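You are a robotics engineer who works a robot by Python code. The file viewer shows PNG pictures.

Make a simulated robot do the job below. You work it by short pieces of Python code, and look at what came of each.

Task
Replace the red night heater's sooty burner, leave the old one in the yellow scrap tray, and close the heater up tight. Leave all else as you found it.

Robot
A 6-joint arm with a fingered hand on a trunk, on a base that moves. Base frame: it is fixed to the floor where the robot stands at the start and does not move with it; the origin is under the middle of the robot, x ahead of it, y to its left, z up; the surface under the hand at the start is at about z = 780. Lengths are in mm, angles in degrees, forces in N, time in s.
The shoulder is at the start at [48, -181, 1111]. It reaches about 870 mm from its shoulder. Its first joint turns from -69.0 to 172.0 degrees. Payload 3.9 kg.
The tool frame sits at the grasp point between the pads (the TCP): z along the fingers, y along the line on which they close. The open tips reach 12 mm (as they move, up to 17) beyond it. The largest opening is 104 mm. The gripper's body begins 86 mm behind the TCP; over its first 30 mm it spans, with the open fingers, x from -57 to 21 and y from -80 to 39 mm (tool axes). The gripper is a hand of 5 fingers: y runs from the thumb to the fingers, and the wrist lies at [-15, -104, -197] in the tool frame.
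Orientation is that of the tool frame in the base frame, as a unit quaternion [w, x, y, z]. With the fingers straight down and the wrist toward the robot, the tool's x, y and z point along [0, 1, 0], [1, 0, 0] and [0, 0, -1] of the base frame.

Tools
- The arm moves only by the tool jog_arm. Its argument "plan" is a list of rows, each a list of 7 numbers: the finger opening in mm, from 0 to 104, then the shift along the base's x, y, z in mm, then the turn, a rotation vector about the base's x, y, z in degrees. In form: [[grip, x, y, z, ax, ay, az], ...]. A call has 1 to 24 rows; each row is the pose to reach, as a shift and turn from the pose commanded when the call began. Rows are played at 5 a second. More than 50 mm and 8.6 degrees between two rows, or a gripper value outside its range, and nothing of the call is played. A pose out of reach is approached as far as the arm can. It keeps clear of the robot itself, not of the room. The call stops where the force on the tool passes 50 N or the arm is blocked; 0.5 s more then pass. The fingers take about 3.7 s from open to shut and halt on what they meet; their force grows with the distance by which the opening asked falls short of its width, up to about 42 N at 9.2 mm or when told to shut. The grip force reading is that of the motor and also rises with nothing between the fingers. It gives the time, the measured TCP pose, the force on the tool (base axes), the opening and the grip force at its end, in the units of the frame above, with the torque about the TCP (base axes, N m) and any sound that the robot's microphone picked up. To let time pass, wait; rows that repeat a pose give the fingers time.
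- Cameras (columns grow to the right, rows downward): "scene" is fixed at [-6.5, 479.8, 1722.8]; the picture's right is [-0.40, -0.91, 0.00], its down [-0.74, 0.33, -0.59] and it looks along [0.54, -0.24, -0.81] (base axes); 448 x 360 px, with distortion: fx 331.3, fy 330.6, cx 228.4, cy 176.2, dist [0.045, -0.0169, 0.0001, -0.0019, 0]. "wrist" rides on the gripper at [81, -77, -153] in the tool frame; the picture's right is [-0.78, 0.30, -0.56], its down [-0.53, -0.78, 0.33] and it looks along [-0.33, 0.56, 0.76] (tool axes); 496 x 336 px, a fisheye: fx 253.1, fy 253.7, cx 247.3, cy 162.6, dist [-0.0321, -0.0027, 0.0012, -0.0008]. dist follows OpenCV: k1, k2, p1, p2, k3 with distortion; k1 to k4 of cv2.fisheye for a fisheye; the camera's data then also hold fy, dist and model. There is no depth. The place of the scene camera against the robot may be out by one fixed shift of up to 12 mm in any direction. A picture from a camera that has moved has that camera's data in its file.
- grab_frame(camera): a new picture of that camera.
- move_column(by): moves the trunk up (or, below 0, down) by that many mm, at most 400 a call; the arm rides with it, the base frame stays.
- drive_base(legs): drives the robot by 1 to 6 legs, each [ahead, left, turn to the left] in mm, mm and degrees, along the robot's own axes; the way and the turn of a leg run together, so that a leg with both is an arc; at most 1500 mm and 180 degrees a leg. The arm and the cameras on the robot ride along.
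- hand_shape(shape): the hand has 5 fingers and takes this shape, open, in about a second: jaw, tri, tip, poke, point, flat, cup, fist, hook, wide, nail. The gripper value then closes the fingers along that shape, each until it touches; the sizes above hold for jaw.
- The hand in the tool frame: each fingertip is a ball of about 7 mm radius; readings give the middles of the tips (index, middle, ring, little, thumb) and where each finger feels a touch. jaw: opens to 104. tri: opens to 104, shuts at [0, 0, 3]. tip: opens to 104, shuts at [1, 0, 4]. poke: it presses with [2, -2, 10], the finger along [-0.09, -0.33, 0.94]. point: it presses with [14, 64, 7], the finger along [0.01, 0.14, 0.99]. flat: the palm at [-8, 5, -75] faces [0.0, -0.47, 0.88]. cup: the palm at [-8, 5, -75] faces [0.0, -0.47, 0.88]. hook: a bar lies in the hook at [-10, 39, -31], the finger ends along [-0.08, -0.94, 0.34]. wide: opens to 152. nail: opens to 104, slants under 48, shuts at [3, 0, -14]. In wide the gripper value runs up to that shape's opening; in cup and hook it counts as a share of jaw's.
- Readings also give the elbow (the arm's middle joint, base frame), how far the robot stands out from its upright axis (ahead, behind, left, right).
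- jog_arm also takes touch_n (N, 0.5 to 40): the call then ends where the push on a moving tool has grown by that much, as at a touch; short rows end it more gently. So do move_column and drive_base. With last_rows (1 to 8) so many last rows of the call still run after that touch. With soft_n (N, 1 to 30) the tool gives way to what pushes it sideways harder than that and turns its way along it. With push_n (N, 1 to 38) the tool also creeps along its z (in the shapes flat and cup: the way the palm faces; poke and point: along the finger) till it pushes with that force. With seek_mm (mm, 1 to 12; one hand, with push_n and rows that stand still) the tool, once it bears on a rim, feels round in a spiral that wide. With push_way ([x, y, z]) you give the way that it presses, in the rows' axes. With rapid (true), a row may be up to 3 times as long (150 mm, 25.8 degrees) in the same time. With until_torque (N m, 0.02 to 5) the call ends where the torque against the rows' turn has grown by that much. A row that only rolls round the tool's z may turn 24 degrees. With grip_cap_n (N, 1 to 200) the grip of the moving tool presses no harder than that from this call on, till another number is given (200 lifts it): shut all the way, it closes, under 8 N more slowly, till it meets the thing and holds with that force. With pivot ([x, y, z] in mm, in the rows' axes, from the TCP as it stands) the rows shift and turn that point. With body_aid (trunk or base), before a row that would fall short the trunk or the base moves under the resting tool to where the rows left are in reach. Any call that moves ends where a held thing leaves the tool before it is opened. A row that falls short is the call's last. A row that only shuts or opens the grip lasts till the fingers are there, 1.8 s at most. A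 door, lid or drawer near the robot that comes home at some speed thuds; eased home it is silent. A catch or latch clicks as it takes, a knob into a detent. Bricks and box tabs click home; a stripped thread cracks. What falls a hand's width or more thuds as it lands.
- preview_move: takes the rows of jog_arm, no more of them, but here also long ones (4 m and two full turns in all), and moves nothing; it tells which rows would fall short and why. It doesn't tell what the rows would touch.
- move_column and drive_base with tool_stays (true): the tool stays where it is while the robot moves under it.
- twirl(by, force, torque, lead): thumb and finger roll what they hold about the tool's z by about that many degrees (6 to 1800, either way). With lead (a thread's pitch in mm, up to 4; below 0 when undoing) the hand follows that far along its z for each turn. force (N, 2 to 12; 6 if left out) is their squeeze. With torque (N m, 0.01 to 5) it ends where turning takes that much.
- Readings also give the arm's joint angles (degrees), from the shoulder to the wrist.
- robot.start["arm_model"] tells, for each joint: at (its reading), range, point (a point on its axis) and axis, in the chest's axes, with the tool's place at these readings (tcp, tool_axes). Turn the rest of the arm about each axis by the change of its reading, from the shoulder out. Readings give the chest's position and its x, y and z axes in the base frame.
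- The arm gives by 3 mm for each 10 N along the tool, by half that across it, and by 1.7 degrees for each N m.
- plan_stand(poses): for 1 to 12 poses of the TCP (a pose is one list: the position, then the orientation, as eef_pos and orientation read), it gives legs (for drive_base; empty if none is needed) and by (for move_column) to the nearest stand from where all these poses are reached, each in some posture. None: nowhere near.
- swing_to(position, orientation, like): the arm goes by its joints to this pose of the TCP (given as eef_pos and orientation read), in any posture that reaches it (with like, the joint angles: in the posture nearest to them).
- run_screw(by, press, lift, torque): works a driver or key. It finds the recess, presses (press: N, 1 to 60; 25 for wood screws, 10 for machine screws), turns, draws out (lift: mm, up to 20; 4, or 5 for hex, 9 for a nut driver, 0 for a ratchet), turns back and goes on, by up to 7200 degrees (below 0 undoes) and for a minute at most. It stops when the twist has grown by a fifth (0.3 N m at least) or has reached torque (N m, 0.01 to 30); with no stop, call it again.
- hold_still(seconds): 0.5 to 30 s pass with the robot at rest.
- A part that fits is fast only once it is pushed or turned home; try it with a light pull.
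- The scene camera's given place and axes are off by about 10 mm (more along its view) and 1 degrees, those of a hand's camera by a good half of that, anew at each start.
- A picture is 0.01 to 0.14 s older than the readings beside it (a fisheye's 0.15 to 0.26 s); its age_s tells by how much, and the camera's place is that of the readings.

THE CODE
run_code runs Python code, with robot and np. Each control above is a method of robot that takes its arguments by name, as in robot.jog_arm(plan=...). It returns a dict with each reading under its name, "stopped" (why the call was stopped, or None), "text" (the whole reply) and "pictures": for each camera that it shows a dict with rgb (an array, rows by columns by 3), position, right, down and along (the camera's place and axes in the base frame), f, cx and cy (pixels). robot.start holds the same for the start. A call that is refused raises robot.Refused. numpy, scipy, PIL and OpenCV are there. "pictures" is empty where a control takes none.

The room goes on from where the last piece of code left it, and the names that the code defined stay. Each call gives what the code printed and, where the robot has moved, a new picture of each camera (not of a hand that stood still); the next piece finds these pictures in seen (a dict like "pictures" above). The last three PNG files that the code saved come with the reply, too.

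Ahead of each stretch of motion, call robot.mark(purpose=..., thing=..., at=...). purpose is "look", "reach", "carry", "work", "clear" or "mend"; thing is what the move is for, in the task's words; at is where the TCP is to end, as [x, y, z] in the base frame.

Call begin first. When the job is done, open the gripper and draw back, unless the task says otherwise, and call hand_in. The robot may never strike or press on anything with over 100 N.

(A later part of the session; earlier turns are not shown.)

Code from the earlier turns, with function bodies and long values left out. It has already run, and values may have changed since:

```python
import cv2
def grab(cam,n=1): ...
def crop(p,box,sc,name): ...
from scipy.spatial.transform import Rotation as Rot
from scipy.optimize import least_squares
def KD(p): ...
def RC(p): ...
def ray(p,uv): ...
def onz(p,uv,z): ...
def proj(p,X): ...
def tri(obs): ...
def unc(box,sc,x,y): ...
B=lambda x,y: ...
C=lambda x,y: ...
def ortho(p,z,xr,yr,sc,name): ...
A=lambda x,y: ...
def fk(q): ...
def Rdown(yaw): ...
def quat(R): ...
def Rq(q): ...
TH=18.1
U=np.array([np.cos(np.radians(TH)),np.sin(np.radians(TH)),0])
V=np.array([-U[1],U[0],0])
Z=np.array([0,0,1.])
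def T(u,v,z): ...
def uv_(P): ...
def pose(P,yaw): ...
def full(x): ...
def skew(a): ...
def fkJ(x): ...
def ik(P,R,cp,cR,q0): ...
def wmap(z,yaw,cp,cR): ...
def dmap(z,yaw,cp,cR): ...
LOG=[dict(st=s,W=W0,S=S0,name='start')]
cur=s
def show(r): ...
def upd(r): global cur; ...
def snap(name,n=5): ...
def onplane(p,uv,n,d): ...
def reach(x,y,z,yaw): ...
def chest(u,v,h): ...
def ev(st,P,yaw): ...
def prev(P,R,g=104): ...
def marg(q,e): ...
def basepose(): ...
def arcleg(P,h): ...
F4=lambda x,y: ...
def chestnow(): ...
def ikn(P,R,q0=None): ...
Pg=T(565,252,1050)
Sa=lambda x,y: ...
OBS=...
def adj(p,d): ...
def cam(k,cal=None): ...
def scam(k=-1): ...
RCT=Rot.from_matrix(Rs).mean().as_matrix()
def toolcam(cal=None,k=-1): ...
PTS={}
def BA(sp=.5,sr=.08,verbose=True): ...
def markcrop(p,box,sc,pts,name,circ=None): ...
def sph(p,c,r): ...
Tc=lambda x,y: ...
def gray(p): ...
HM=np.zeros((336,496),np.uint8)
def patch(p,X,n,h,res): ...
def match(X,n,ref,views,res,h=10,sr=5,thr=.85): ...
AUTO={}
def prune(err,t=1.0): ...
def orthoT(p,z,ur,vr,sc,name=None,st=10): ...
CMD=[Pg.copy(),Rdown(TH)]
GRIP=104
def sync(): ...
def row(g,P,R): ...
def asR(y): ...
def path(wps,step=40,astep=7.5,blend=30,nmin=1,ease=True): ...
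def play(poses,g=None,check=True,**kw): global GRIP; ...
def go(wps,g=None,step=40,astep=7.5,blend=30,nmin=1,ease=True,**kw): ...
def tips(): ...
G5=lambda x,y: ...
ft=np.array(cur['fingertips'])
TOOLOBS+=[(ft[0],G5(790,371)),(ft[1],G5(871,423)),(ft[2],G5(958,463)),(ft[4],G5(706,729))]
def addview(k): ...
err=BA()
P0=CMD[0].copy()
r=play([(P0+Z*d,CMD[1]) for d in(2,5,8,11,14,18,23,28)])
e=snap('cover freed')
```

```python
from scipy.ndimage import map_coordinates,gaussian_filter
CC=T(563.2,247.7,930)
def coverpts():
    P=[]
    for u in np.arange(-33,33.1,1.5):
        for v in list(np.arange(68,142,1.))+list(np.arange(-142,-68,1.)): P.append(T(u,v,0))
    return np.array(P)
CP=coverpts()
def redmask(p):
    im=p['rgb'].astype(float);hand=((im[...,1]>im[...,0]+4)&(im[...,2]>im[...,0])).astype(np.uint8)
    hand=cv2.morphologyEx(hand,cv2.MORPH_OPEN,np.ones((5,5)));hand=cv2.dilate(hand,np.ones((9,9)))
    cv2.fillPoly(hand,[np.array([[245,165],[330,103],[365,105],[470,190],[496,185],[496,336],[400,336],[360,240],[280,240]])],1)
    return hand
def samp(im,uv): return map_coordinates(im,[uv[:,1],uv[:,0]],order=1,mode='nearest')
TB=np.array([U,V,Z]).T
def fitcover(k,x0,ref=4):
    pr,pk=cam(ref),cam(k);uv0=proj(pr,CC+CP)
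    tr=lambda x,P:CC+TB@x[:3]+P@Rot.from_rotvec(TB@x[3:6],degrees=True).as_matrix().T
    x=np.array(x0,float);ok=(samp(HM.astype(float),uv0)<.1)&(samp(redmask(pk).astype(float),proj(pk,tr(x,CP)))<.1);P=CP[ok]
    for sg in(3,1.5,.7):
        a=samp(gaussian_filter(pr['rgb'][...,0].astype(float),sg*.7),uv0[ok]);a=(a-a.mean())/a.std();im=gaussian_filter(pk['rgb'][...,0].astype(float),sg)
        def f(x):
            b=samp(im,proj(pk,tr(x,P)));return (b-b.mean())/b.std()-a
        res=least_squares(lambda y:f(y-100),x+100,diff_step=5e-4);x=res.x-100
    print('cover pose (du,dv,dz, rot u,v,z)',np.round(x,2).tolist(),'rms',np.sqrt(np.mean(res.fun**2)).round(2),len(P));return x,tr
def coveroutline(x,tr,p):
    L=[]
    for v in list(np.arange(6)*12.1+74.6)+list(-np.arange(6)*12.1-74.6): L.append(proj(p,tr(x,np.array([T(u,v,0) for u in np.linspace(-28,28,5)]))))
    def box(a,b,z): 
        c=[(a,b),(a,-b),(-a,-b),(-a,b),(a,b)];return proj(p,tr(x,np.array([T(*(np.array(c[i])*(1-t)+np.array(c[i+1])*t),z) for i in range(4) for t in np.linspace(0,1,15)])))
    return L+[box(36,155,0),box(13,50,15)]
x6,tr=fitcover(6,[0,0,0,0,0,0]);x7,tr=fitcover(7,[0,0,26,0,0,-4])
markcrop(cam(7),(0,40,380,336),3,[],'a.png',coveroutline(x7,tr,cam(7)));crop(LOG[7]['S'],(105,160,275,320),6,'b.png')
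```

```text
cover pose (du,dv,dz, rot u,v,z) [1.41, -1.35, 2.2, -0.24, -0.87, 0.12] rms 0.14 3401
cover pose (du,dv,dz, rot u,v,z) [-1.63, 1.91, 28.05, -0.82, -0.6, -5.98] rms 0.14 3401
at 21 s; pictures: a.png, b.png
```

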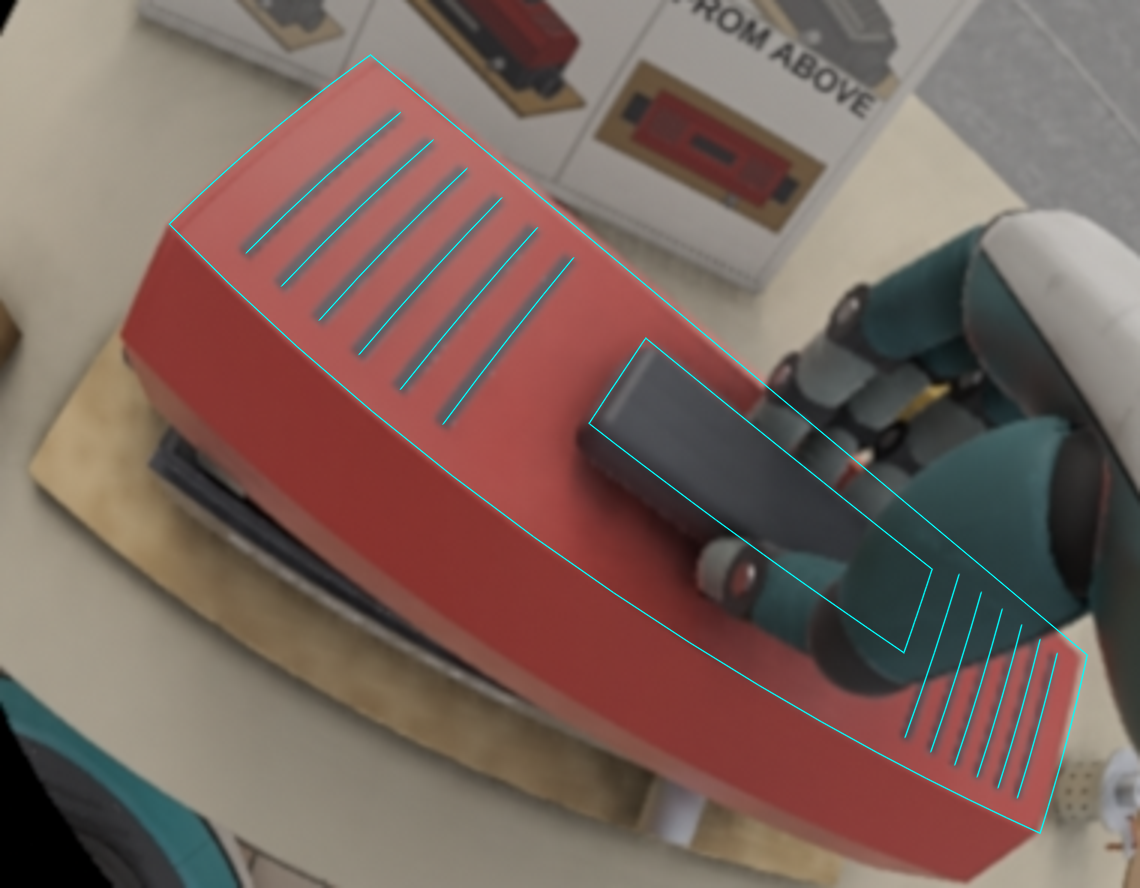

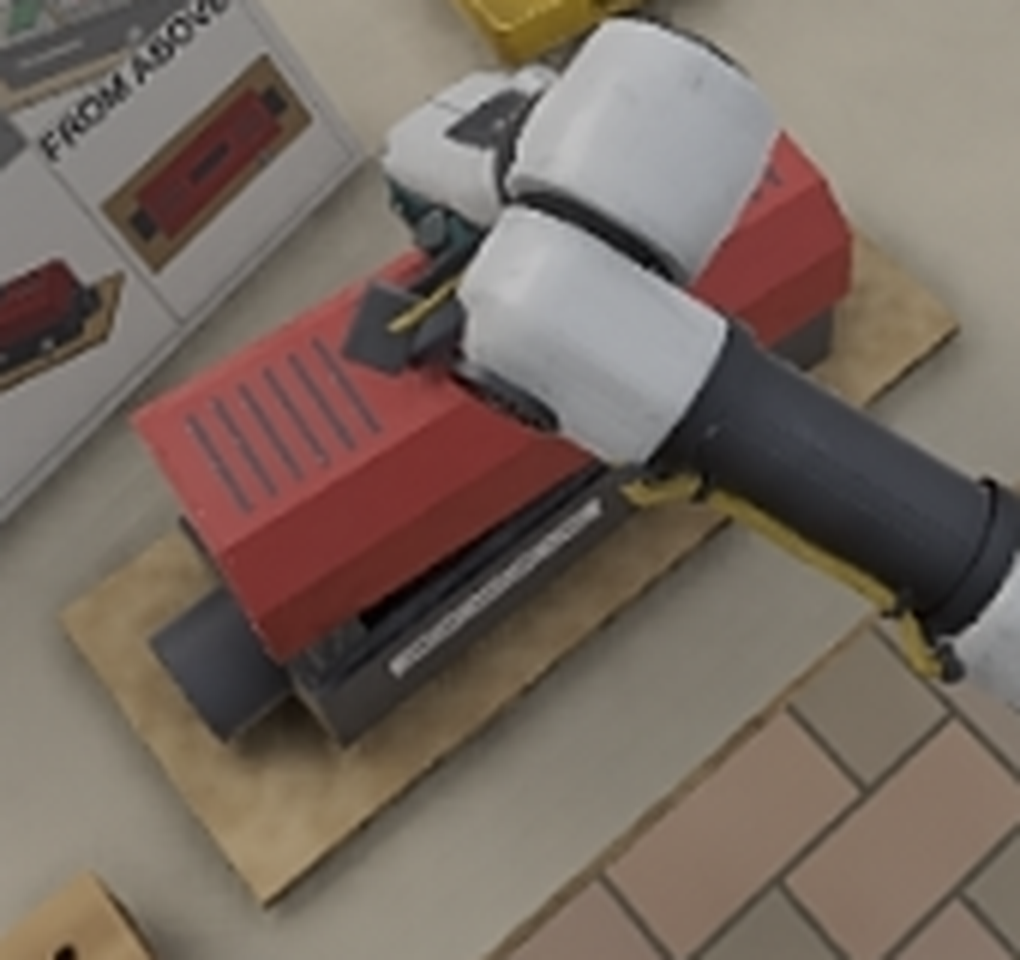

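```python
for n,ob in[('tray fr',[(2,F4(712,648)),('S',B(685,158))]),('tray fl',[(2,F4(515,482)),('S',B(470,278))]),('tray bl',[(2,F4(629,372)),('S',B(375,160))]),('tray br',[(2,F4(808,524)),('S',B(588,57))])]:
    X,e_=tri([(cam(k),uv) for k,uv in ob]);print(n,uv_(X),e_)
PARK=T(573,-71,876)
def qpath(ps):
    q=cur['joint angles']
    for P,R in ps:
        q,e_,el=ikn(P,R,q);print(uv_(P),q,round(e_,1),uv_(el))
ps=path([(T(564,250,995),5),(T(564,250,1050),4),(T(580,130,1045),-50),(T(573,-71,1020),-84),(T(573,-71,915),-84)],step=36,astep=7.5,blend=22)
qpath(ps)
```

```text
tray fr [745.5 -77.2 828.9] [1.6, 1.6]
tray fl [773.6  99.1 816.2] [0.4, 0.4]
tray bl [908.3  82.5 815.1] [0.8, 0.8]
tray br [880.3 -97.2 820.6] [0.8, 0.8]
[563.7 250.  985.2] [ 12.6  31.2   0.  108.5  20.6 -83.6  21.3] 0.0 [ 182.9  174.1 1048.9]
[ 564.  250. 1020.] [ 15.2  34.1   0.  111.2  24.5 -88.   21.6] 0.0 [ 196.6  163.5 1062.1]
[ 564.5  246.1 1046.4] [ 17.8  35.3   0.  112.7  25.  -92.2  24.1] 0.0 [ 208.2  160.7 1070.8]
[ 566.5  231.5 1049.2] [ 18.1  35.6   0.  112.   21.8 -93.5  28.9] 0.0 [ 209.5  159.8 1072.2]
[ 568.6  215.4 1048.6] [ 18.4  35.6   0.  110.6  18.  -94.7  33.9] 0.0 [ 210.5  160.2 1072.6]
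[ 570.8  199.2 1047.9] [ 19.   35.4   0.  108.8  14.3 -96.1  38.6] 0.0 [ 212.9  161.7 1073.2]
[ 572.9  183.1 1047.2] [ 19.8  35.1   0.  106.5  10.8 -97.6  43.2] 0.0 [ 216.5  164.  1074.3]
[ 575.1  166.9 1046.5] [ 21.   34.9   0.  103.8   7.5 -99.2  47.5] 0.0 [ 221.2  166.8 1075.9]
[ 577.2  150.8 1045.9] [  22.5   34.6    0.   100.8    4.3 -100.7   51.8] 0.0 [ 227.1  170.  1078.3]
[ 579.2  133.7 1045. ] [  24.1   34.5    0.    97.3    1.6 -102.1   56. ] 0.0 [ 233.4  172.  1081.9]
[ 579.1  105.2 1041.9] [  24.2   37.1    0.    93.8    2.1 -102.    60.7] 0.0 [ 234.   159.8 1090. ]
[ 577.9   70.6 1037.6] [  23.9   40.5    0.    89.9    3.9 -100.9   65.1] 0.0 [ 232.4  143.3 1100.6]
[ 576.7   35.9 1033.3] [ 24.3  43.2   0.   85.    5.1 -99.6  68.8] 0.0 [ 233.1  131.3 1111.1]
[ 575.5    1.3 1029. ] [ 25.7  45.1   0.   78.9   5.4 -98.   71.5] 0.1 [ 237.   124.1 1121.3]
[ 574.3  -33.4 1024.7] [ 28.4  46.3   0.   71.3   4.6 -95.9  73.4] 0.1 [ 244.9  121.6 1131.6]
[ 573.2  -63.8 1016.7] [ 31.9  46.5   0.   62.7   2.7 -92.8  74.7] 0.1 [ 255.5  124.  1140.9]
[573. -71. 988.] [ 31.9  45.1   0.   57.7   1.3 -88.4  76.2] 0.0 [ 256.8  130.3 1135.8]
[573. -71. 953.] [ 31.4  43.    0.   53.   -0.3 -83.4  77.6] 0.1 [ 256.8  139.3 1127.3]
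[573. -71. 927.] [ 31.7  41.3   0.   48.4  -1.9 -79.1  78.6] 0.0 [ 259.3  147.5 1122.8]
[573. -71. 915.] [ 32.2  40.5   0.   45.9  -2.8 -76.9  79. ] 0.0 [ 261.4  151.8 1121.5]
at 21 s; pictures: none, as the robot has not moved
```

```python
PARK=T(571,-71,876)
robot.mark(purpose='carry',thing="heater's cover",at=PARK.tolist())
r=go([(T(564,250,995),5),(T(564,250,1052),4),(T(580,130,1047),-50),(T(571,-71,1020),-84),(T(571,-71,915),-84)],step=34,astep=7,blend=22)
e=snap('cover over park')
x8,tr=fitcover(8,[9,-319,-26,0,0,-90])
crop(LOG[8]['S'],(105,110,335,330),5,'b.png')
```

```text
stopped: None | t 25.8 pos [566.3, 108.9, 915.5] uv [572.1 -72.4 915.5] yaw/tilt [-65.6   0.    0. ] F [-0.2, 0.5, -3.6] M [-0.02, -0.02, 0.02] w 15.5 gf 42.5 q [29.6, 41.4, 0.0, 50.1, -1.3, -78.9, 79.6]
    {'touch': [[6.2, 13.7, 4.7], [-10.3, 12.9, 4.2], [-27.8, 13.3, 0.6], None, [-0.2, -14.1, 1.8]], "joints allow a turn about the tool's z of": [20.0, -100.0]}
log 8 cover over park
cover pose (du,dv,dz, rot u,v,z) [3.83, -319.23, -24.77, -0.1, -0.06, -85.89] rms 0.15 3401
at 26 s; pictures: scene, wrist, b.png
```

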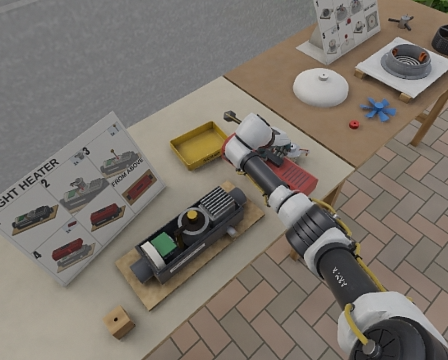

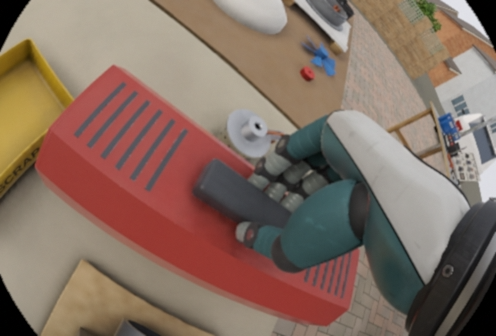

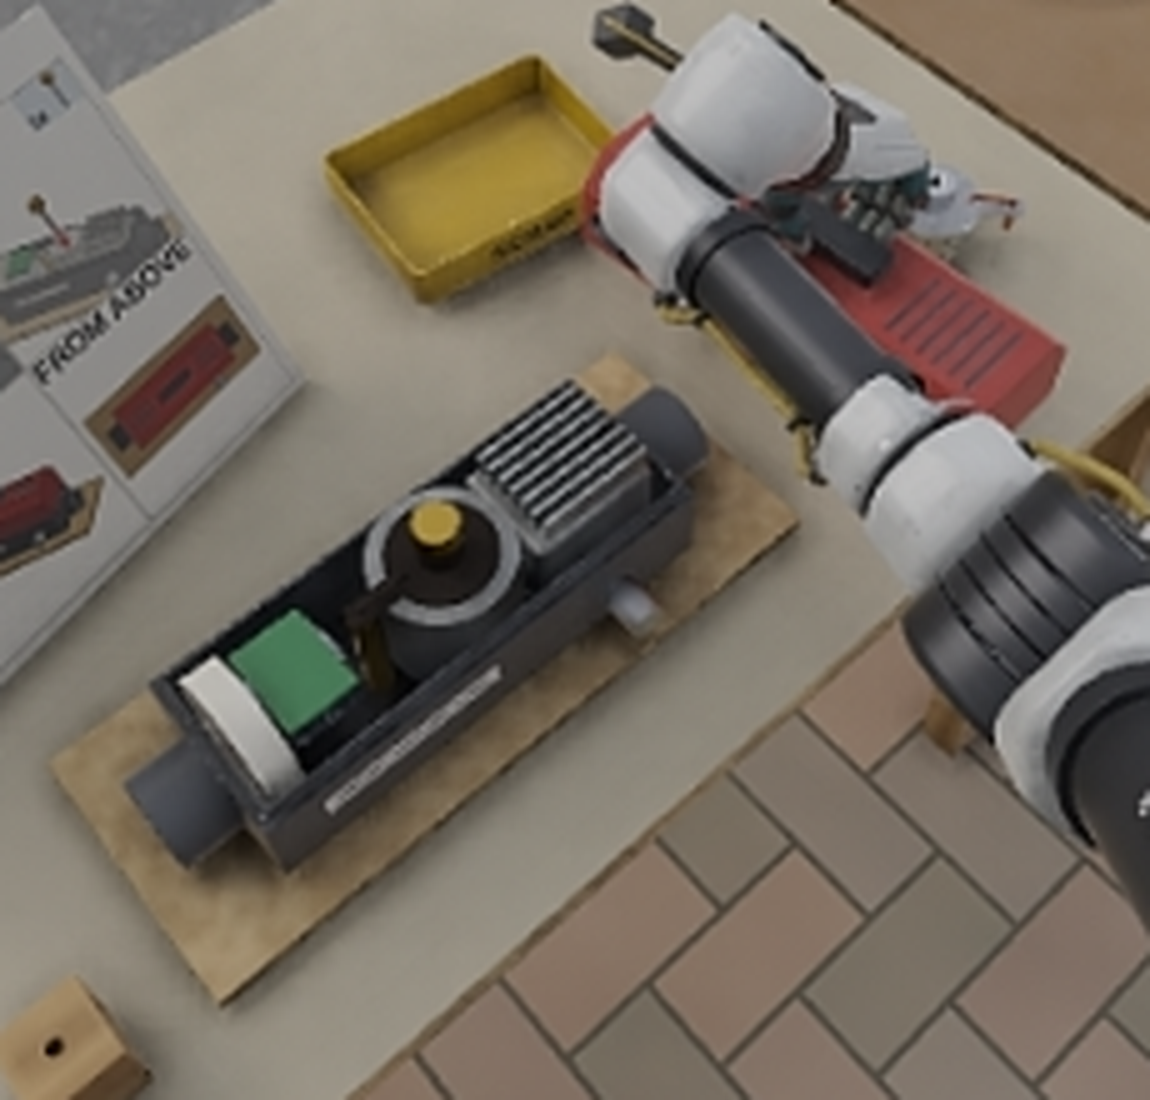

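```python
r=go([(T(572,-70,858),-86)],step=5,ease=False,touch_n=3)
```

```text
stopped: stopped in row 12: the force on the tool changed by as much as was asked; the commanded pose now lies on the row's line, as far along as the tool got | t 28.7 pos [567.3, 110.4, 866.2] uv [573.5 -71.3 866.2] yaw/tilt [-67.6  -0.1   0.1] F [-0.2, 0.7, -0.1] M [-0.06, 0.0, -0.04] w 15.5 gf 41.9 q [35.5, 37.0, 0.0, 33.9, -7.8, -68.6, 82.9]
    {'touch': [[5.8, 14.2, 4.7], [-10.8, 13.8, 4.3], [-26.8, 11.7, 0.8], None, [0.2, -14.7, 1.8]], "joints allow a turn about the tool's z of": [0.0, -90.0], 'stopped in row 12': "the force on the tool changed by as much as was asked; the commanded pose now lies on the row's line, as far along as the tool got"}
at 29 s; pictures: scene, wrist
```

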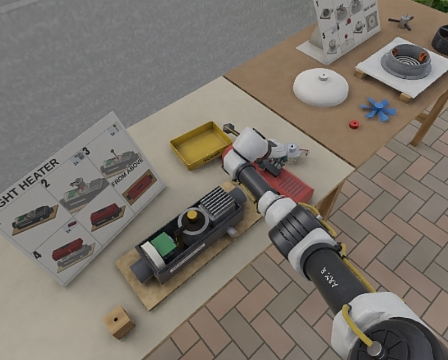

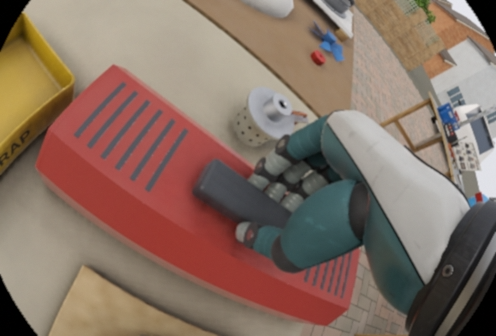

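```python
e=snap('cover parked');PARKED=(CMD[0].copy(),CMD[1].copy())
S8=lambda x,y:unc((105,110),5,x,y)
for n,uv in[('head',S8(435,521)),('pipe end',S8(358,612)),('ring c',S8(442,556))]: print(n,uv_(onplane(scam(8),uv,U,563.2)))
robot.mark(purpose='clear',thing="heater's cover",at=T(573,-60,950).tolist())
r=play([tuple(CMD)],g=44)
r=go([(T(573.5,-71,930),-86),(T(570,-20,985),-70)],step=36,blend=20)
e=snap('left cover')
crop(LOG[9]['W'],(215,70,325,170),10,'a.png');crop(LOG[8]['S'],(160,190,230,260),14,'b.png')
```

```text
log 9 cover parked
head [563.2 237.2 915.2]
pipe end [563.2 295.2 882.5]
ring c [563.2 237.3 875.2]
stopped: None | t 30.6 pos [564.9, 111.4, 867.5] uv [571.6 -69.6 867.5] yaw/tilt [-67.6  -0.1   0.1] F [-0.4, 0.4, 0.0] M [0.01, -0.02, 0.05] w 44.6 gf 0.0 q [34.8, 37.2, 0.0, 35.0, -7.4, -69.1, 83.0]
    {'mean force': [-0.15, -0.23, 0.22], "joints allow a turn about the tool's z of": [10.0, -90.0]}
stopped: None | t 32.9 pos [544.3, 159.8, 985.4] uv [567.  -17.2 985.4] yaw/tilt [-51.7   0.1  -0.3] F [-0.4, 0.6, -0.7] M [-0.01, 0.02, -0.02] w 44.6 gf 0.0 q [19.0, 46.9, 0.0, 78.3, 8.3, -91.3, 73.7]
    {"joints allow a turn about the tool's z of": [60.0, -120.0]}
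log 10 left cover
at 33 s; pictures: scene, wrist, a.png, b.png
```

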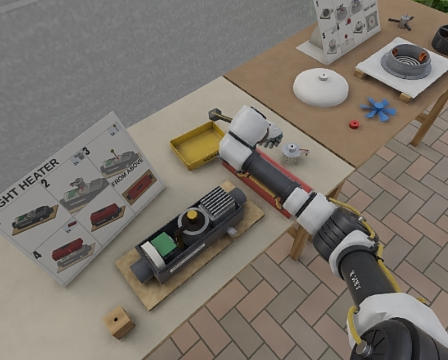

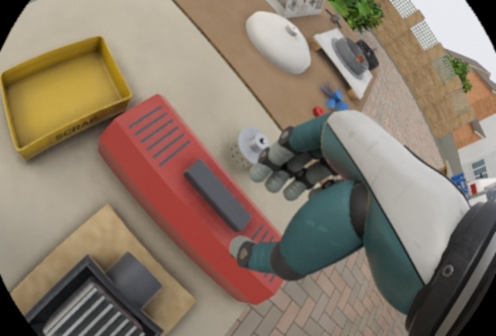

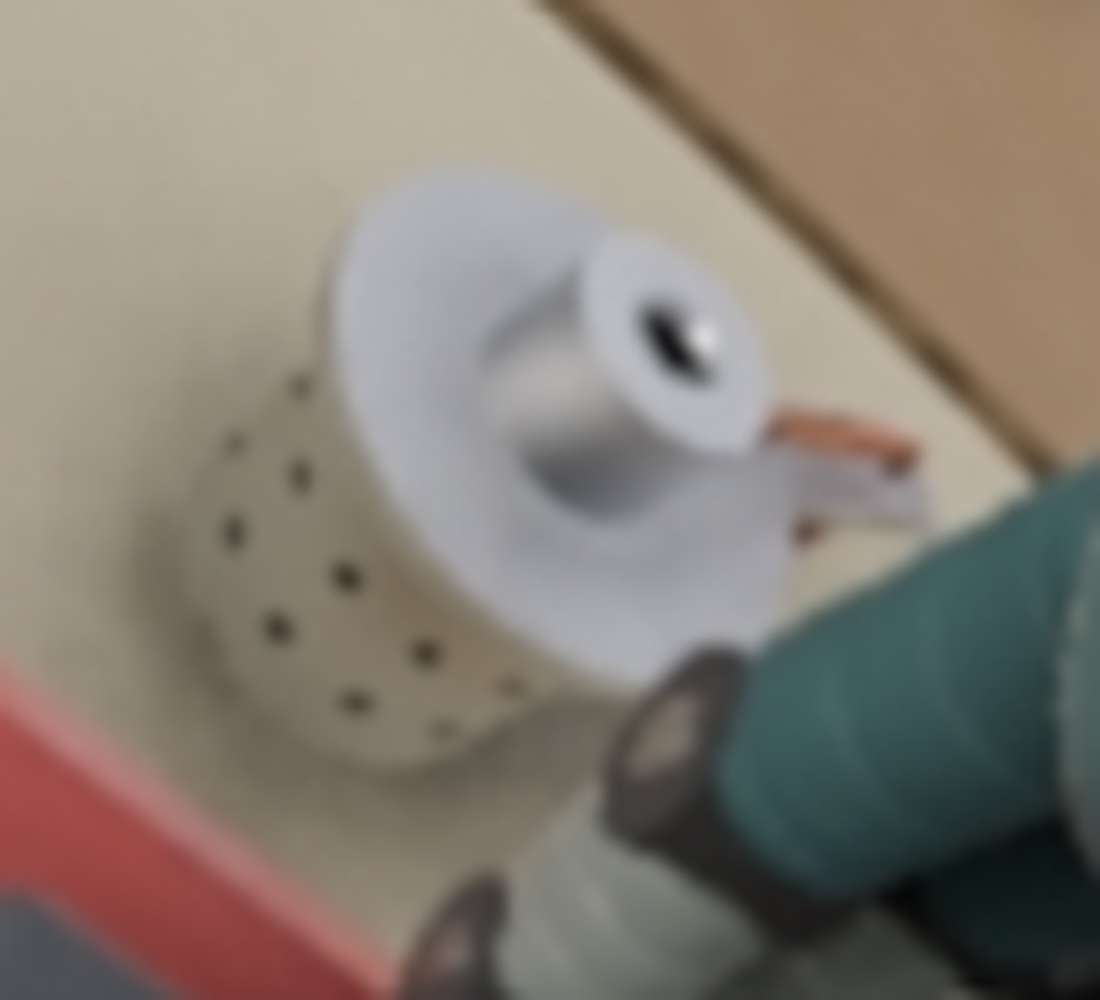

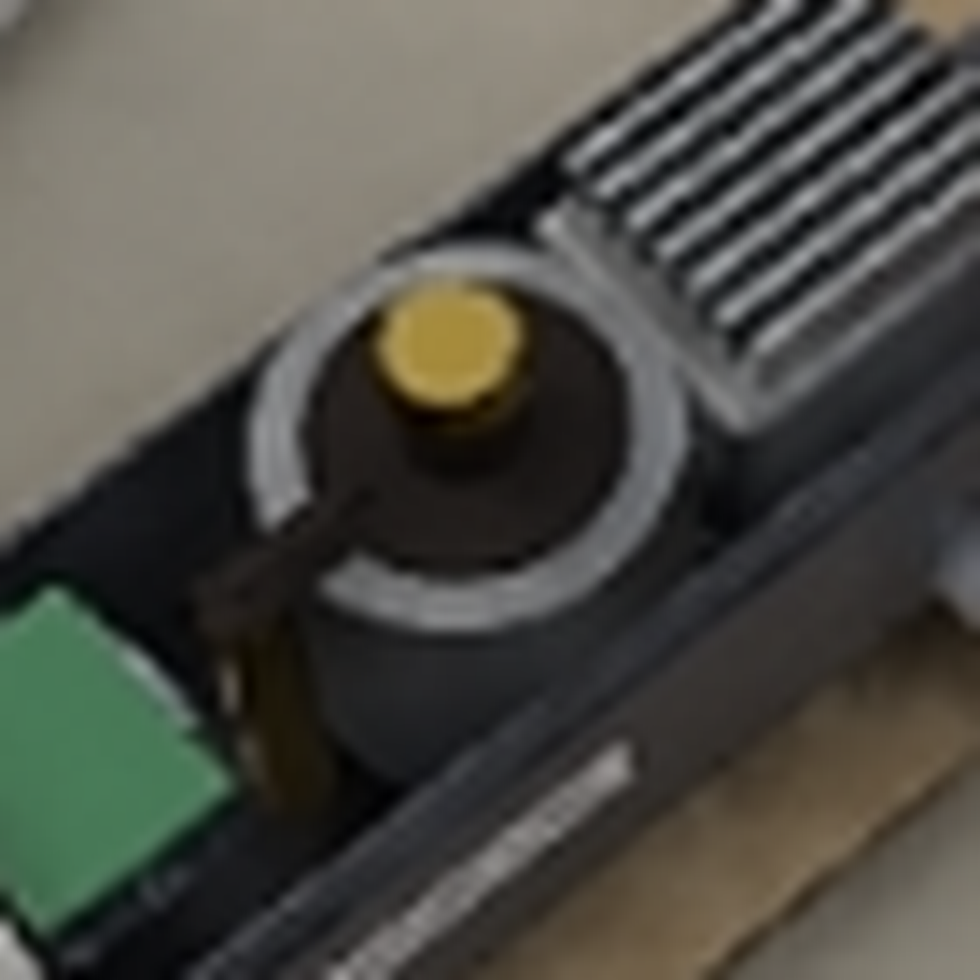

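```python
robot.mark(purpose='reach',thing="burner's thumb screw",at=T(563,237,912).tolist())
r=upd(robot.hand_shape(shape='tip'));print(r['fingertips']);GRIP=104
r=go([(T(563,215,985),-5)],g=48,step=40)
e=snap('toward screw')
crop(e['W'],(40,90,340,336),4,'a.png')
```

```text
stopped: None | t 33.8 pos [544.2, 160.0, 985.4] uv [567.  -17.  985.4] yaw/tilt [-51.9  -0.1  -0.3] F [0.0, -0.2, -0.9] M [0.0, 0.03, -0.03] w 96.7 gf 0.0 q [19.0, 46.8, 0.0, 78.3, 8.3, -91.4, 73.7]
[[1.2, 57.2, 2.5], [-9.1, -4.5, -43.2], [-25.5, -7.3, -50.0], [-35.5, -8.3, -58.6], [1.0, -59.1, 1.7]]
stopped: None | t 36.5 pos [467.8, 378.8, 986.9] uv [562.3 214.7 986.9] yaw/tilt [13.2  0.2 -0.1] F [-1.0, 0.6, 0.1] M [0.01, -0.03, 0.01] w 46.9 gf 0.1 q [10.1, 35.9, 0.0, 108.7, 19.8, -83.1, 30.1]
    {"joints allow a turn about the tool's z of": [80.0, -110.0]}
log 11 toward screw
at 37 s; pictures: scene, wrist, a.png
```

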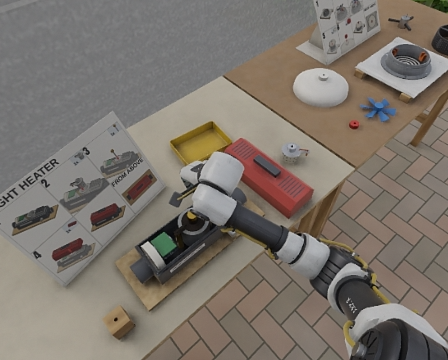

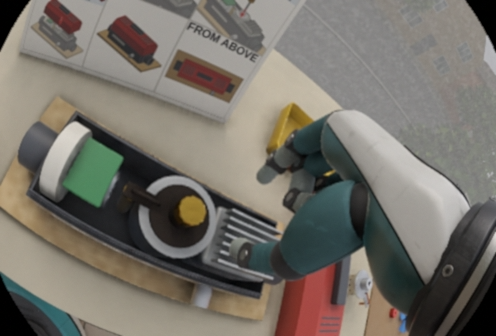

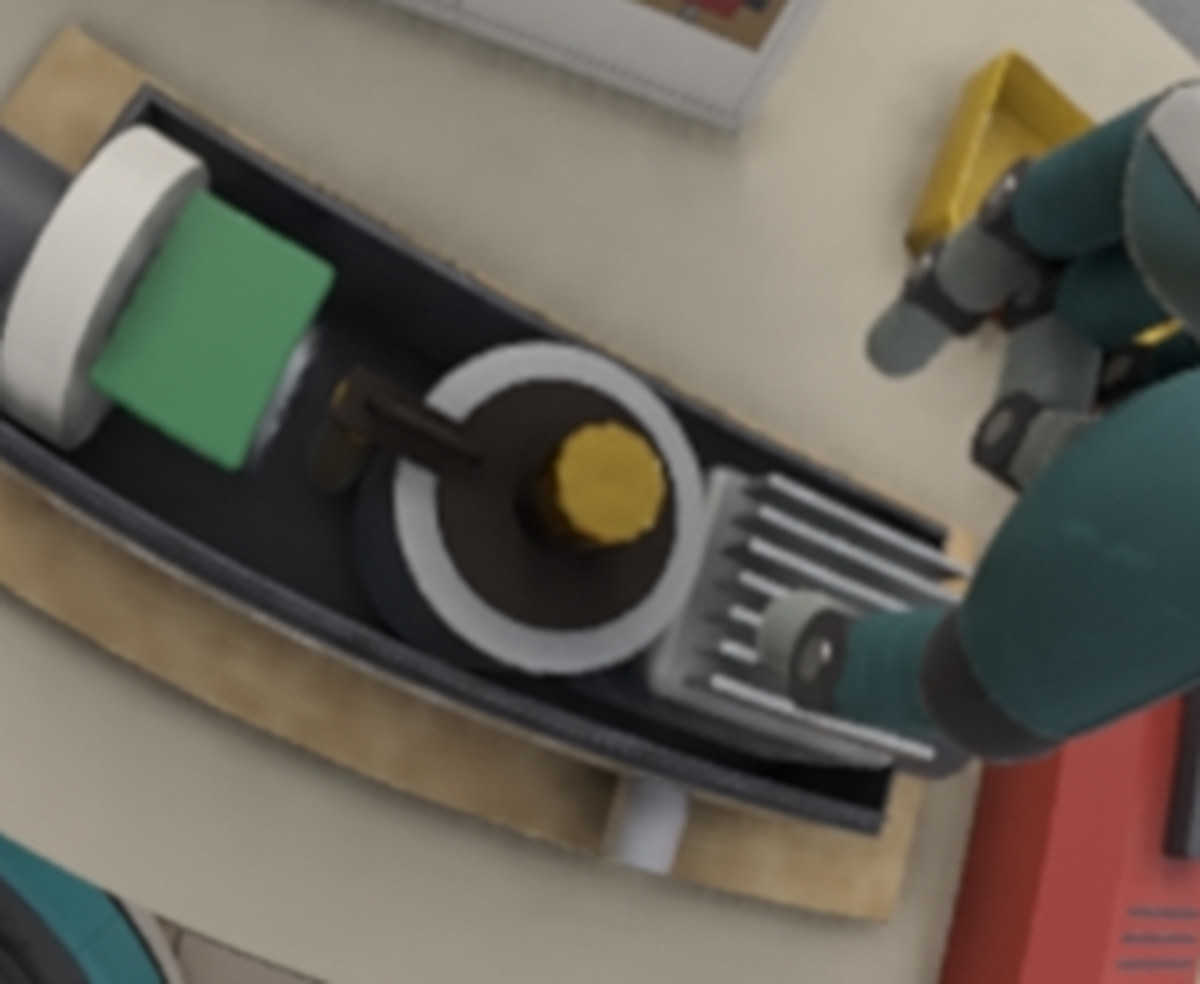

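```python
def chan(p,kind):
    im=p['rgb'].astype(float)
    return {'g':im.mean(2),'y':(im[...,0]+im[...,1])/2-im[...,2],'b':im[...,2]-im[...,0],'B':im[...,2]}[kind]
def circ(c,r,a0=0,a1=360,n=72):
    t=np.radians(np.linspace(a0,a1,n))[:,None];return np.array(c)+r*(U*np.cos(t)+V*np.sin(t))
def edges(p,c,r,kind,sign,w=3,a0=0,a1=355,n=72,thr=4):
    im=gaussian_filter(chan(p,kind),.5);out=[];g=np.arange(-w,w+.01,.1)
    for t in np.radians(np.linspace(a0,a1,n)):
        d=U*np.cos(t)+V*np.sin(t);uv=proj(p,np.array(c)+(r+g)[:,None]*d);pr=map_coordinates(im,[uv[:,1],uv[:,0]],order=3,mode='nearest');gr=sign*np.gradient(pr)/np.linalg.norm(uv[1]-uv[0]);i=gr.argmax()
        if 0<i<len(g)-1 and gr[i]>thr: out.append(uv[i])
    return np.array(out)
def fitcirc(views,c,r,kind,sign,w=3,fixz=None,fixr=None,it=3,**kw):
    x=np.r_[uv_(c),r]
    for i in range(it):
        E=[(v[0],edges(v[0],T(*x[:3]),x[3],kind,sign,w,v[1],v[2],**kw)) if isinstance(v,tuple) else (v,edges(v,T(*x[:3]),x[3],kind,sign,w,**kw)) for v in views]
        def f(x):
            rr=[(np.linalg.norm(onz(p,uv,x[2])-T(*x[:3]),axis=1)-x[3])/(np.linalg.norm(p['position']-T(*x[:3]))/p['f']) for p,uv in E if len(uv)]
            return np.concatenate(rr+[[0 if fixz is None else (x[2]-fixz)*100,0 if fixr is None else (x[3]-fixr)*100]])
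        if fixz is not None:x[2]=fixz
        if fixr is not None:x[3]=fixr
        res=least_squares(f,x,loss='soft_l1',f_scale=.3);x=res.x;w=max(1.5,w*.6)
    print('circle',np.round(x,2).tolist(),'n',[len(uv) for p,uv in E],'med',np.median(np.abs(res.fun)).round(2));return x
OBS['bhole'][9]=unc((215,70),10,682,340)
addview(11);err=BA();print(uv_(PTS['bhole']))
xh=fitcirc([cam(11),scam(8)],T(563,237,915),14,'y',-1,4)
xr=fitcirc([cam(11),scam(8)],T(563,237,877),45,'g',-1,4)
xf=fitcirc([cam(11),scam(8)],T(563,237,880),34,'g',1,4)
r=go([(T(xh[0],xh[1],942),25)],g=44,step=25)
e=snap('over screw')
crop(e['W'],(130,130,330,330),5,'a.png')
```

```text
matched 12
w [-4.71, 3.17, 6.36, 0.08, -0.05, -0.59] sd [0.54, 0.64, 1.19, 0.16, 0.11, 0.09]
s [-4.23, 2.93, 10.11, 0.44, -0.68, 0.3] sd [2.4, 2.98, 1.78, 0.17, 0.14, 0.09]
S 46 med err 0.13 [0.0, 0.0, 0.0, 0.0, 0.0, 0.0]
0 15 med err 0.05 [-0.04, -0.12, 0.01, -0.01, -0.02, 0.02]
1 10 med err 0.04 [0.08, 0.02, 0.04, 0.0, 0.06, -0.03]
2 38 med err 0.11 [-0.18, -0.27, -0.33, 0.14, -0.05, 0.01]
3 34 med err 0.11 [0.31, -0.14, -0.69, 0.03, 0.09, -0.03]
4 38 med err 0.09 [0.16, 0.45, 0.42, -0.02, -0.01, 0.05]
5 15 med err 0.08 [-0.09, -0.85, 0.33, 0.02, -0.04, -0.01]
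9 1 med err 0.18 [-0.03, 0.32, 0.08, -0.04, -0.01, 0.0]
11 12 med err 0.06 [0.06, 0.75, 0.15, -0.15, 0.02, -0.02]
[ 578.9 -206.2  847.3]
circle [563.17, 237.11, 915.62, 13.65] n [72, 72] med 0.14
circle [562.8, 237.62, 879.63, 44.06] n [67, 58] med 0.1
circle [563.51, 237.0, 879.84, 34.05] n [67, 58] med 0.15
stopped: None | t 38.2 pos [460.6, 401.1, 941.3] uv [562.4 238.2 941.3] yaw/tilt [43.1  0.3  0.1] F [1.1, 0.6, 0.4] M [-0.02, -0.01, 0.02] w 45.0 gf 0.0 q [8.4, 38.9, 0.0, 102.9, 40.7, -71.3, -0.1]
    {"joints allow a turn about the tool's z of": [130.0, -90.0]}
log 12 over screw
at 38 s; pictures: scene, wrist, a.png
```

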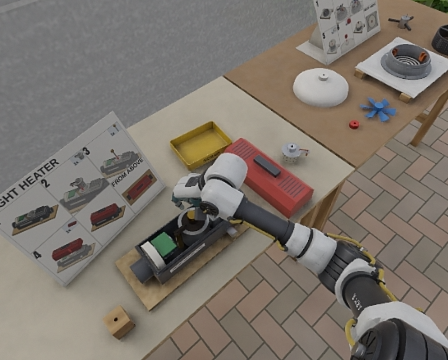

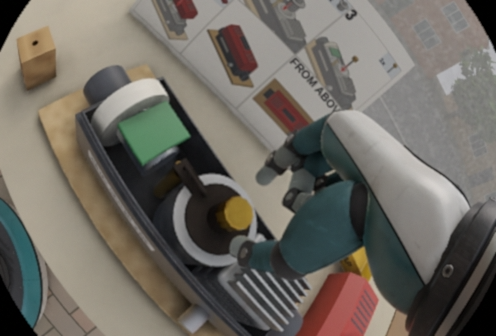

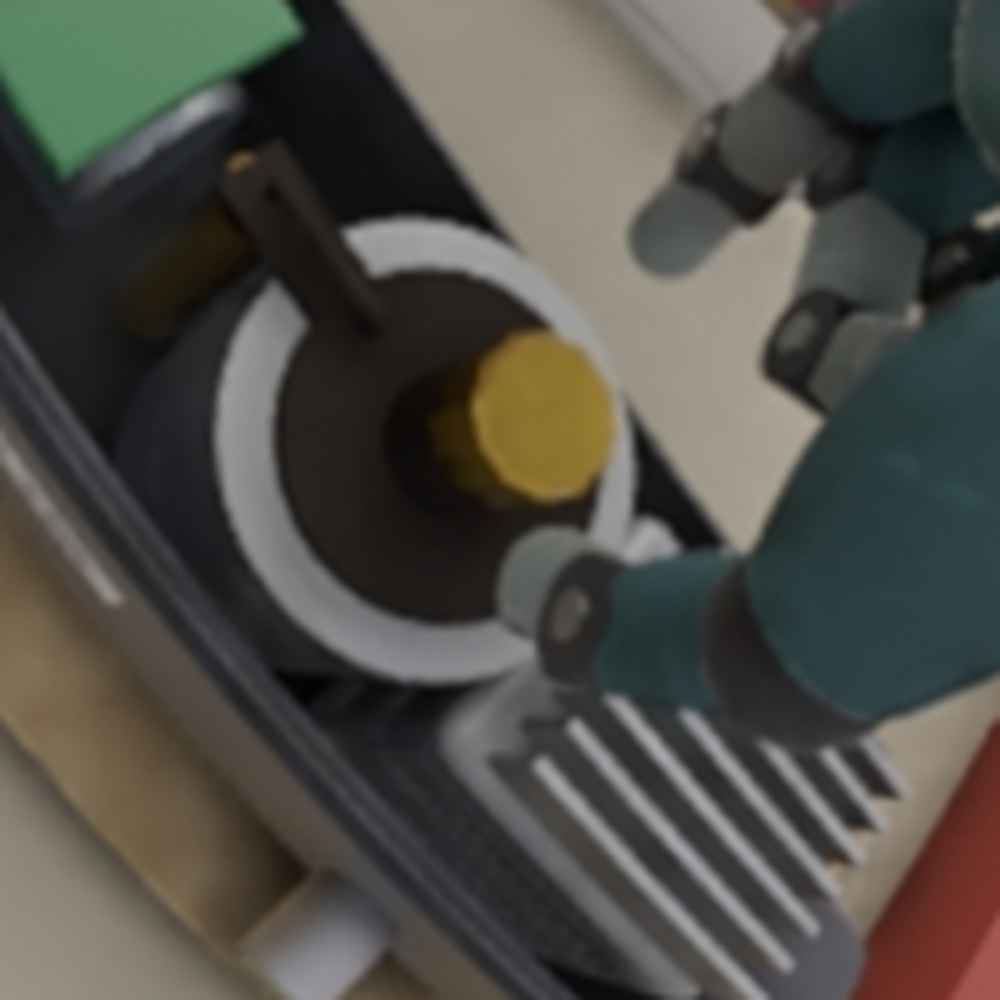

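```python
def darkblob(p,uv,h=5):
    g=gray(p);x,y=int(round(uv[0])),int(round(uv[1]));s_=g[y-h:y+h+1,x-h:x+h+1];w=np.clip((np.median(s_)*.6+s_.min()*.4)-s_,0,None);yy,xx=np.mgrid[-h:h+1,-h:h+1]
    return np.array([x+(w*xx).sum()/w.sum(),y+(w*yy).sum()/w.sum()])
for k in('S',3,12): OBS['block'][k]=darkblob(cam(k),proj(cam(k),PTS['block']))
def addcirc(name,ks,x,kind,sign,**kw):
    for k in ks:
        kk,a0,a1=(k if isinstance(k,tuple) else (k,0,355))
        p=scam(8) if kk=='S' else cam(kk);y=fitcirc([(p,a0,a1)],T(*x[:3]),x[3],kind,sign,3,fixz=x[2],**kw);OBS.setdefault(name,{})[kk]=proj(p,T(*y[:3]))
addcirc('head',['S',11,12],xh,'y',-1);addcirc('ring',['S',11,12],xr,'g',-1)
addview(12);err=BA();prune(err)
for n in('head','ring','block'):print(n,uv_(PTS[n]),[round(float(err[n,k]),2) for k in OBS[n]])
c=PTS['head'];p=cam(12)
im=markcrop(dict(p,rgb=(255*(p['rgb']/255)**.6).astype(np.uint8)),(160,150,280,280),8,[proj(p,c)],'a.png',[proj(p,circ(c,13.7)),proj(p,circ(c-Z*15,13.7,70,250)),proj(p,circ(c-Z*34,13,70,250))])
print(cur['fingertips'],tips())
```

```text
circle [562.95, 237.58, 915.62, 13.4] n [72] med 0.07
circle [563.21, 237.05, 915.62, 13.68] n [72] med 0.13
circle [565.0, 237.42, 915.62, 13.57] n [72] med 0.14
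circle [562.8, 237.62, 879.63, 44.07] n [58] med 0.08
circle [562.8, 237.62, 879.63, 44.05] n [67] med 0.1
circle [564.9, 237.6, 879.63, 44.0] n [62] med 0.2
matched 14
w [-4.88, 3.47, 5.52, 0.21, -0.03, -0.52] sd [0.52, 0.61, 1.07, 0.14, 0.11, 0.08]
s [-3.21, 3.74, 9.45, 0.51, -0.78, 0.34] sd [2.28, 2.79, 1.69, 0.16, 0.14, 0.09]
S 48 med err 0.13 [0.0, 0.0, 0.0, 0.0, 0.0, 0.0]
0 15 med err 0.06 [-0.06, -0.17, 0.0, 0.0, -0.03, 0.02]
1 10 med err 0.04 [0.08, 0.03, 0.03, -0.01, 0.05, -0.03]
2 38 med err 0.11 [-0.22, -0.24, -0.35, 0.14, -0.05, -0.01]
3 34 med err 0.11 [0.34, -0.12, -0.72, 0.03, 0.11, -0.05]
4 38 med err 0.09 [0.2, 0.19, 0.38, 0.01, 0.0, 0.04]
5 15 med err 0.08 [-0.01, -1.42, 0.35, 0.04, -0.02, -0.02]
9 1 med err 0.20 [-0.06, 0.37, 0.09, -0.05, -0.01, 0.0]
11 14 med err 0.08 [0.16, 0.53, 0.18, -0.09, 0.03, -0.03]
12 17 med err 0.09 [-0.3, 0.33, -0.06, -0.06, -0.04, 0.07]
head [563.2 237.8 916.9] [0.17, 0.05, 0.01]
ring [562.9 238.3 881.5] [0.09, 0.18, 0.18]
block [494.6 538.4 840.2] [0.15, 0.21, 0.05]
[[-0.1, 29.6, 4.3], [-8.8, -4.1, -46.9], [-25.1, -6.8, -54.6], [-36.0, -7.5, -61.8], [0.3, -29.8, 3.0]] [[ 589.3  250.6  936.8]
 [ 562.7  228.5  988.2]
 [ 567.2  212.5  995.9]
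 [ 571.2  202.4 1003.1]
 [ 535.3  225.8  938.5]]
at 38 s; pictures: a.png
```

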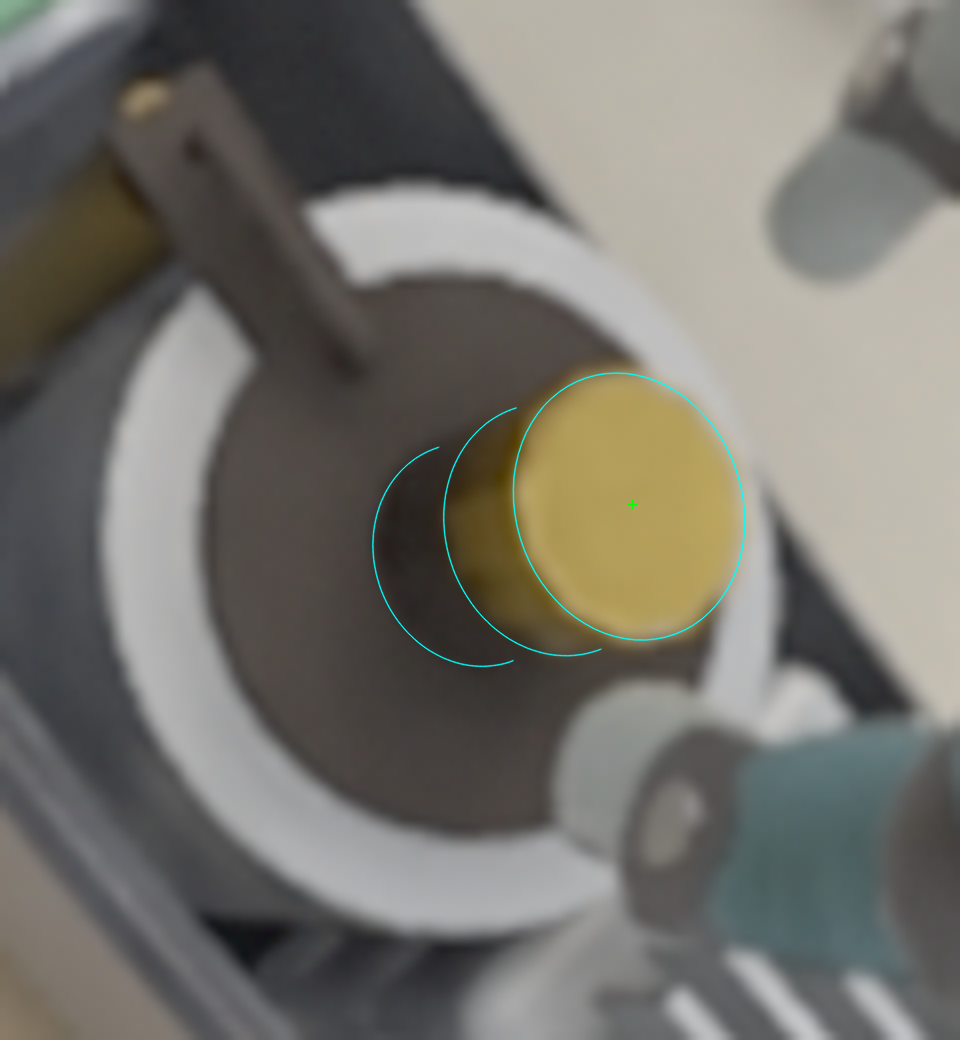

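```python
HEAD=T(563.2,237.8,916.5)
r=go([(T(563.2,237.8,913.3),25)],g=38,step=10,touch_n=4)
e=snap('at screw')
def totool(P,k=-1):
    st=LOG[k]['st'];R=RC(LOG[k]['W'])@RCT.T;return R.T@(np.array(P)-st['eef_pos'])
x=fitcirc([cam(-1)],HEAD,13.6,'y',-1,3,fixz=916.5);print(totool(T(*x[:3])),cur['fingertips'])
crop(e['W'],(170,130,330,290),6,'a.png')
```

```text
stopped: None | t 39.9 pos [458.8, 401.7, 912.8] uv [560.9 239.3 912.8] yaw/tilt [43.   0.2  0.1] F [-0.4, 1.1, 0.3] M [0.04, 0.03, 0.0] w 36.8 gf 0.1 q [7.5, 36.3, 0.0, 99.7, 39.0, -68.3, -2.7]
    {"joints allow a turn about the tool's z of": [140.0, -100.0]}
log 13 at screw
circle [563.47, 236.29, 916.5, 13.55] n [71] med 0.27
[-3.8  1.1 -3.7] [[-0.2, 25.9, 3.8], [-8.8, -4.1, -46.9], [-25.1, -6.8, -54.6], [-36.0, -7.5, -61.8], [-0.2, -26.7, 3.2]]
at 40 s; pictures: scene, wrist, a.png
```

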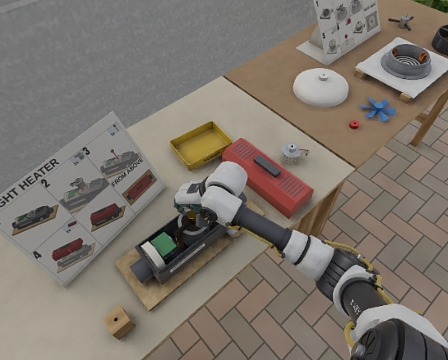

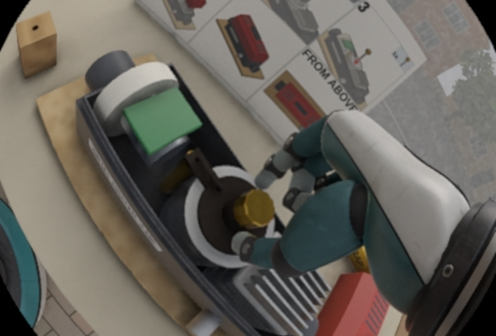

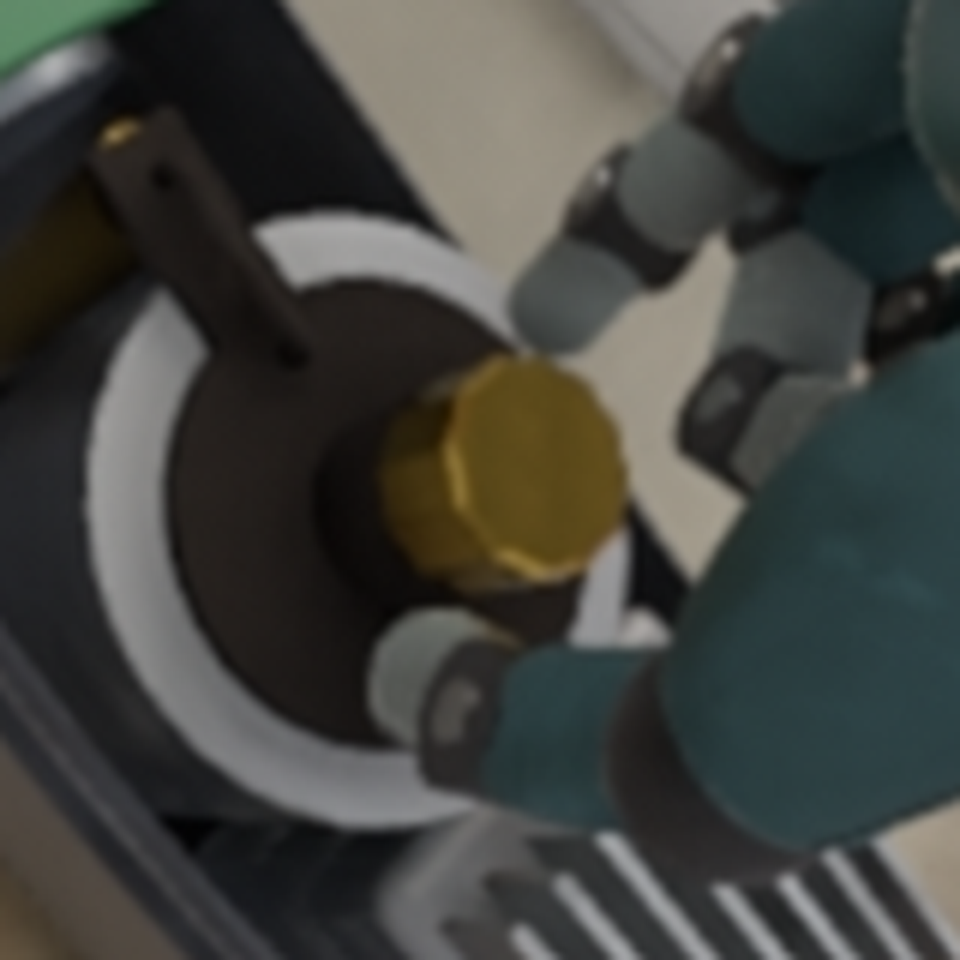

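```python
addcirc('head',[13],np.r_[uv_(HEAD),13.6],'y',-1);addcirc('ring',[(13,20,200)],np.r_[563,238,881.5,44],'g',-1,fixr=43.7)
addview(13);err=BA();prune(err)
for n in('head','ring','block'):print(n,uv_(PTS[n]),[round(float(err[n,k]),2) for k in OBS[n]])
def totool(P,k=-1):
    p=cam(k);tc=toolcam();return tc['position']+RC(tc)@RC(p).T@(np.array(P)-p['position'])
print(totool(PTS['head']),totool(PTS['ring']))
tc=toolcam();markcrop(tc,(170,130,330,290),6,proj(tc,np.array([[0,0,-3.7],cur['fingertips'][0],cur['fingertips'][4]])),'a.png',[sph(tc,cur['fingertips'][i],7) for i in(0,4)]);
```

```text
circle [563.47, 236.29, 916.5, 13.55] n [71] med 0.27
circle [563.26, 236.39, 881.5, 43.7] n [62] med 0.12
matched 13
w [-5.04, 3.35, 5.87, 0.18, 0.02, -0.53] sd [0.51, 0.59, 1.05, 0.13, 0.1, 0.08]
s [-3.47, 3.92, 9.74, 0.53, -0.75, 0.34] sd [2.24, 2.74, 1.65, 0.16, 0.13, 0.09]
S 48 med err 0.13 [0.0, 0.0, 0.0, 0.0, 0.0, 0.0]
0 15 med err 0.05 [-0.06, -0.17, -0.01, 0.0, -0.03, 0.02]
1 10 med err 0.04 [0.07, 0.03, 0.03, -0.0, 0.05, -0.03]
2 38 med err 0.12 [-0.2, -0.22, -0.43, 0.14, -0.05, -0.0]
3 34 med err 0.11 [0.32, -0.08, -0.68, 0.02, 0.11, -0.05]
4 38 med err 0.09 [0.28, 0.26, 0.5, -0.01, 0.01, 0.04]
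5 15 med err 0.08 [0.1, -1.26, 0.51, 0.03, -0.01, -0.02]
9 1 med err 0.16 [-0.07, 0.27, 0.07, -0.03, -0.01, 0.0]
11 14 med err 0.08 [0.28, 0.61, 0.23, -0.11, 0.05, -0.03]
12 17 med err 0.08 [-0.14, 0.56, 0.04, -0.1, -0.03, 0.06]
13 15 med err 0.05 [-0.54, -0.54, -0.21, 0.1, -0.05, -0.0]
head [563.5 237.4 916.5] [0.15, 0.11, 0.06, 0.08]
ring [562.8 237.9 882.1] [0.16, 0.32, 0.08, 0.26]
block [495.1 538.  839.4] [0.15, 0.22, 0.06]
[-1.1  0.8 -2.6] [-0.4  0.5 31.8]
at 40 s; pictures: a.png
```

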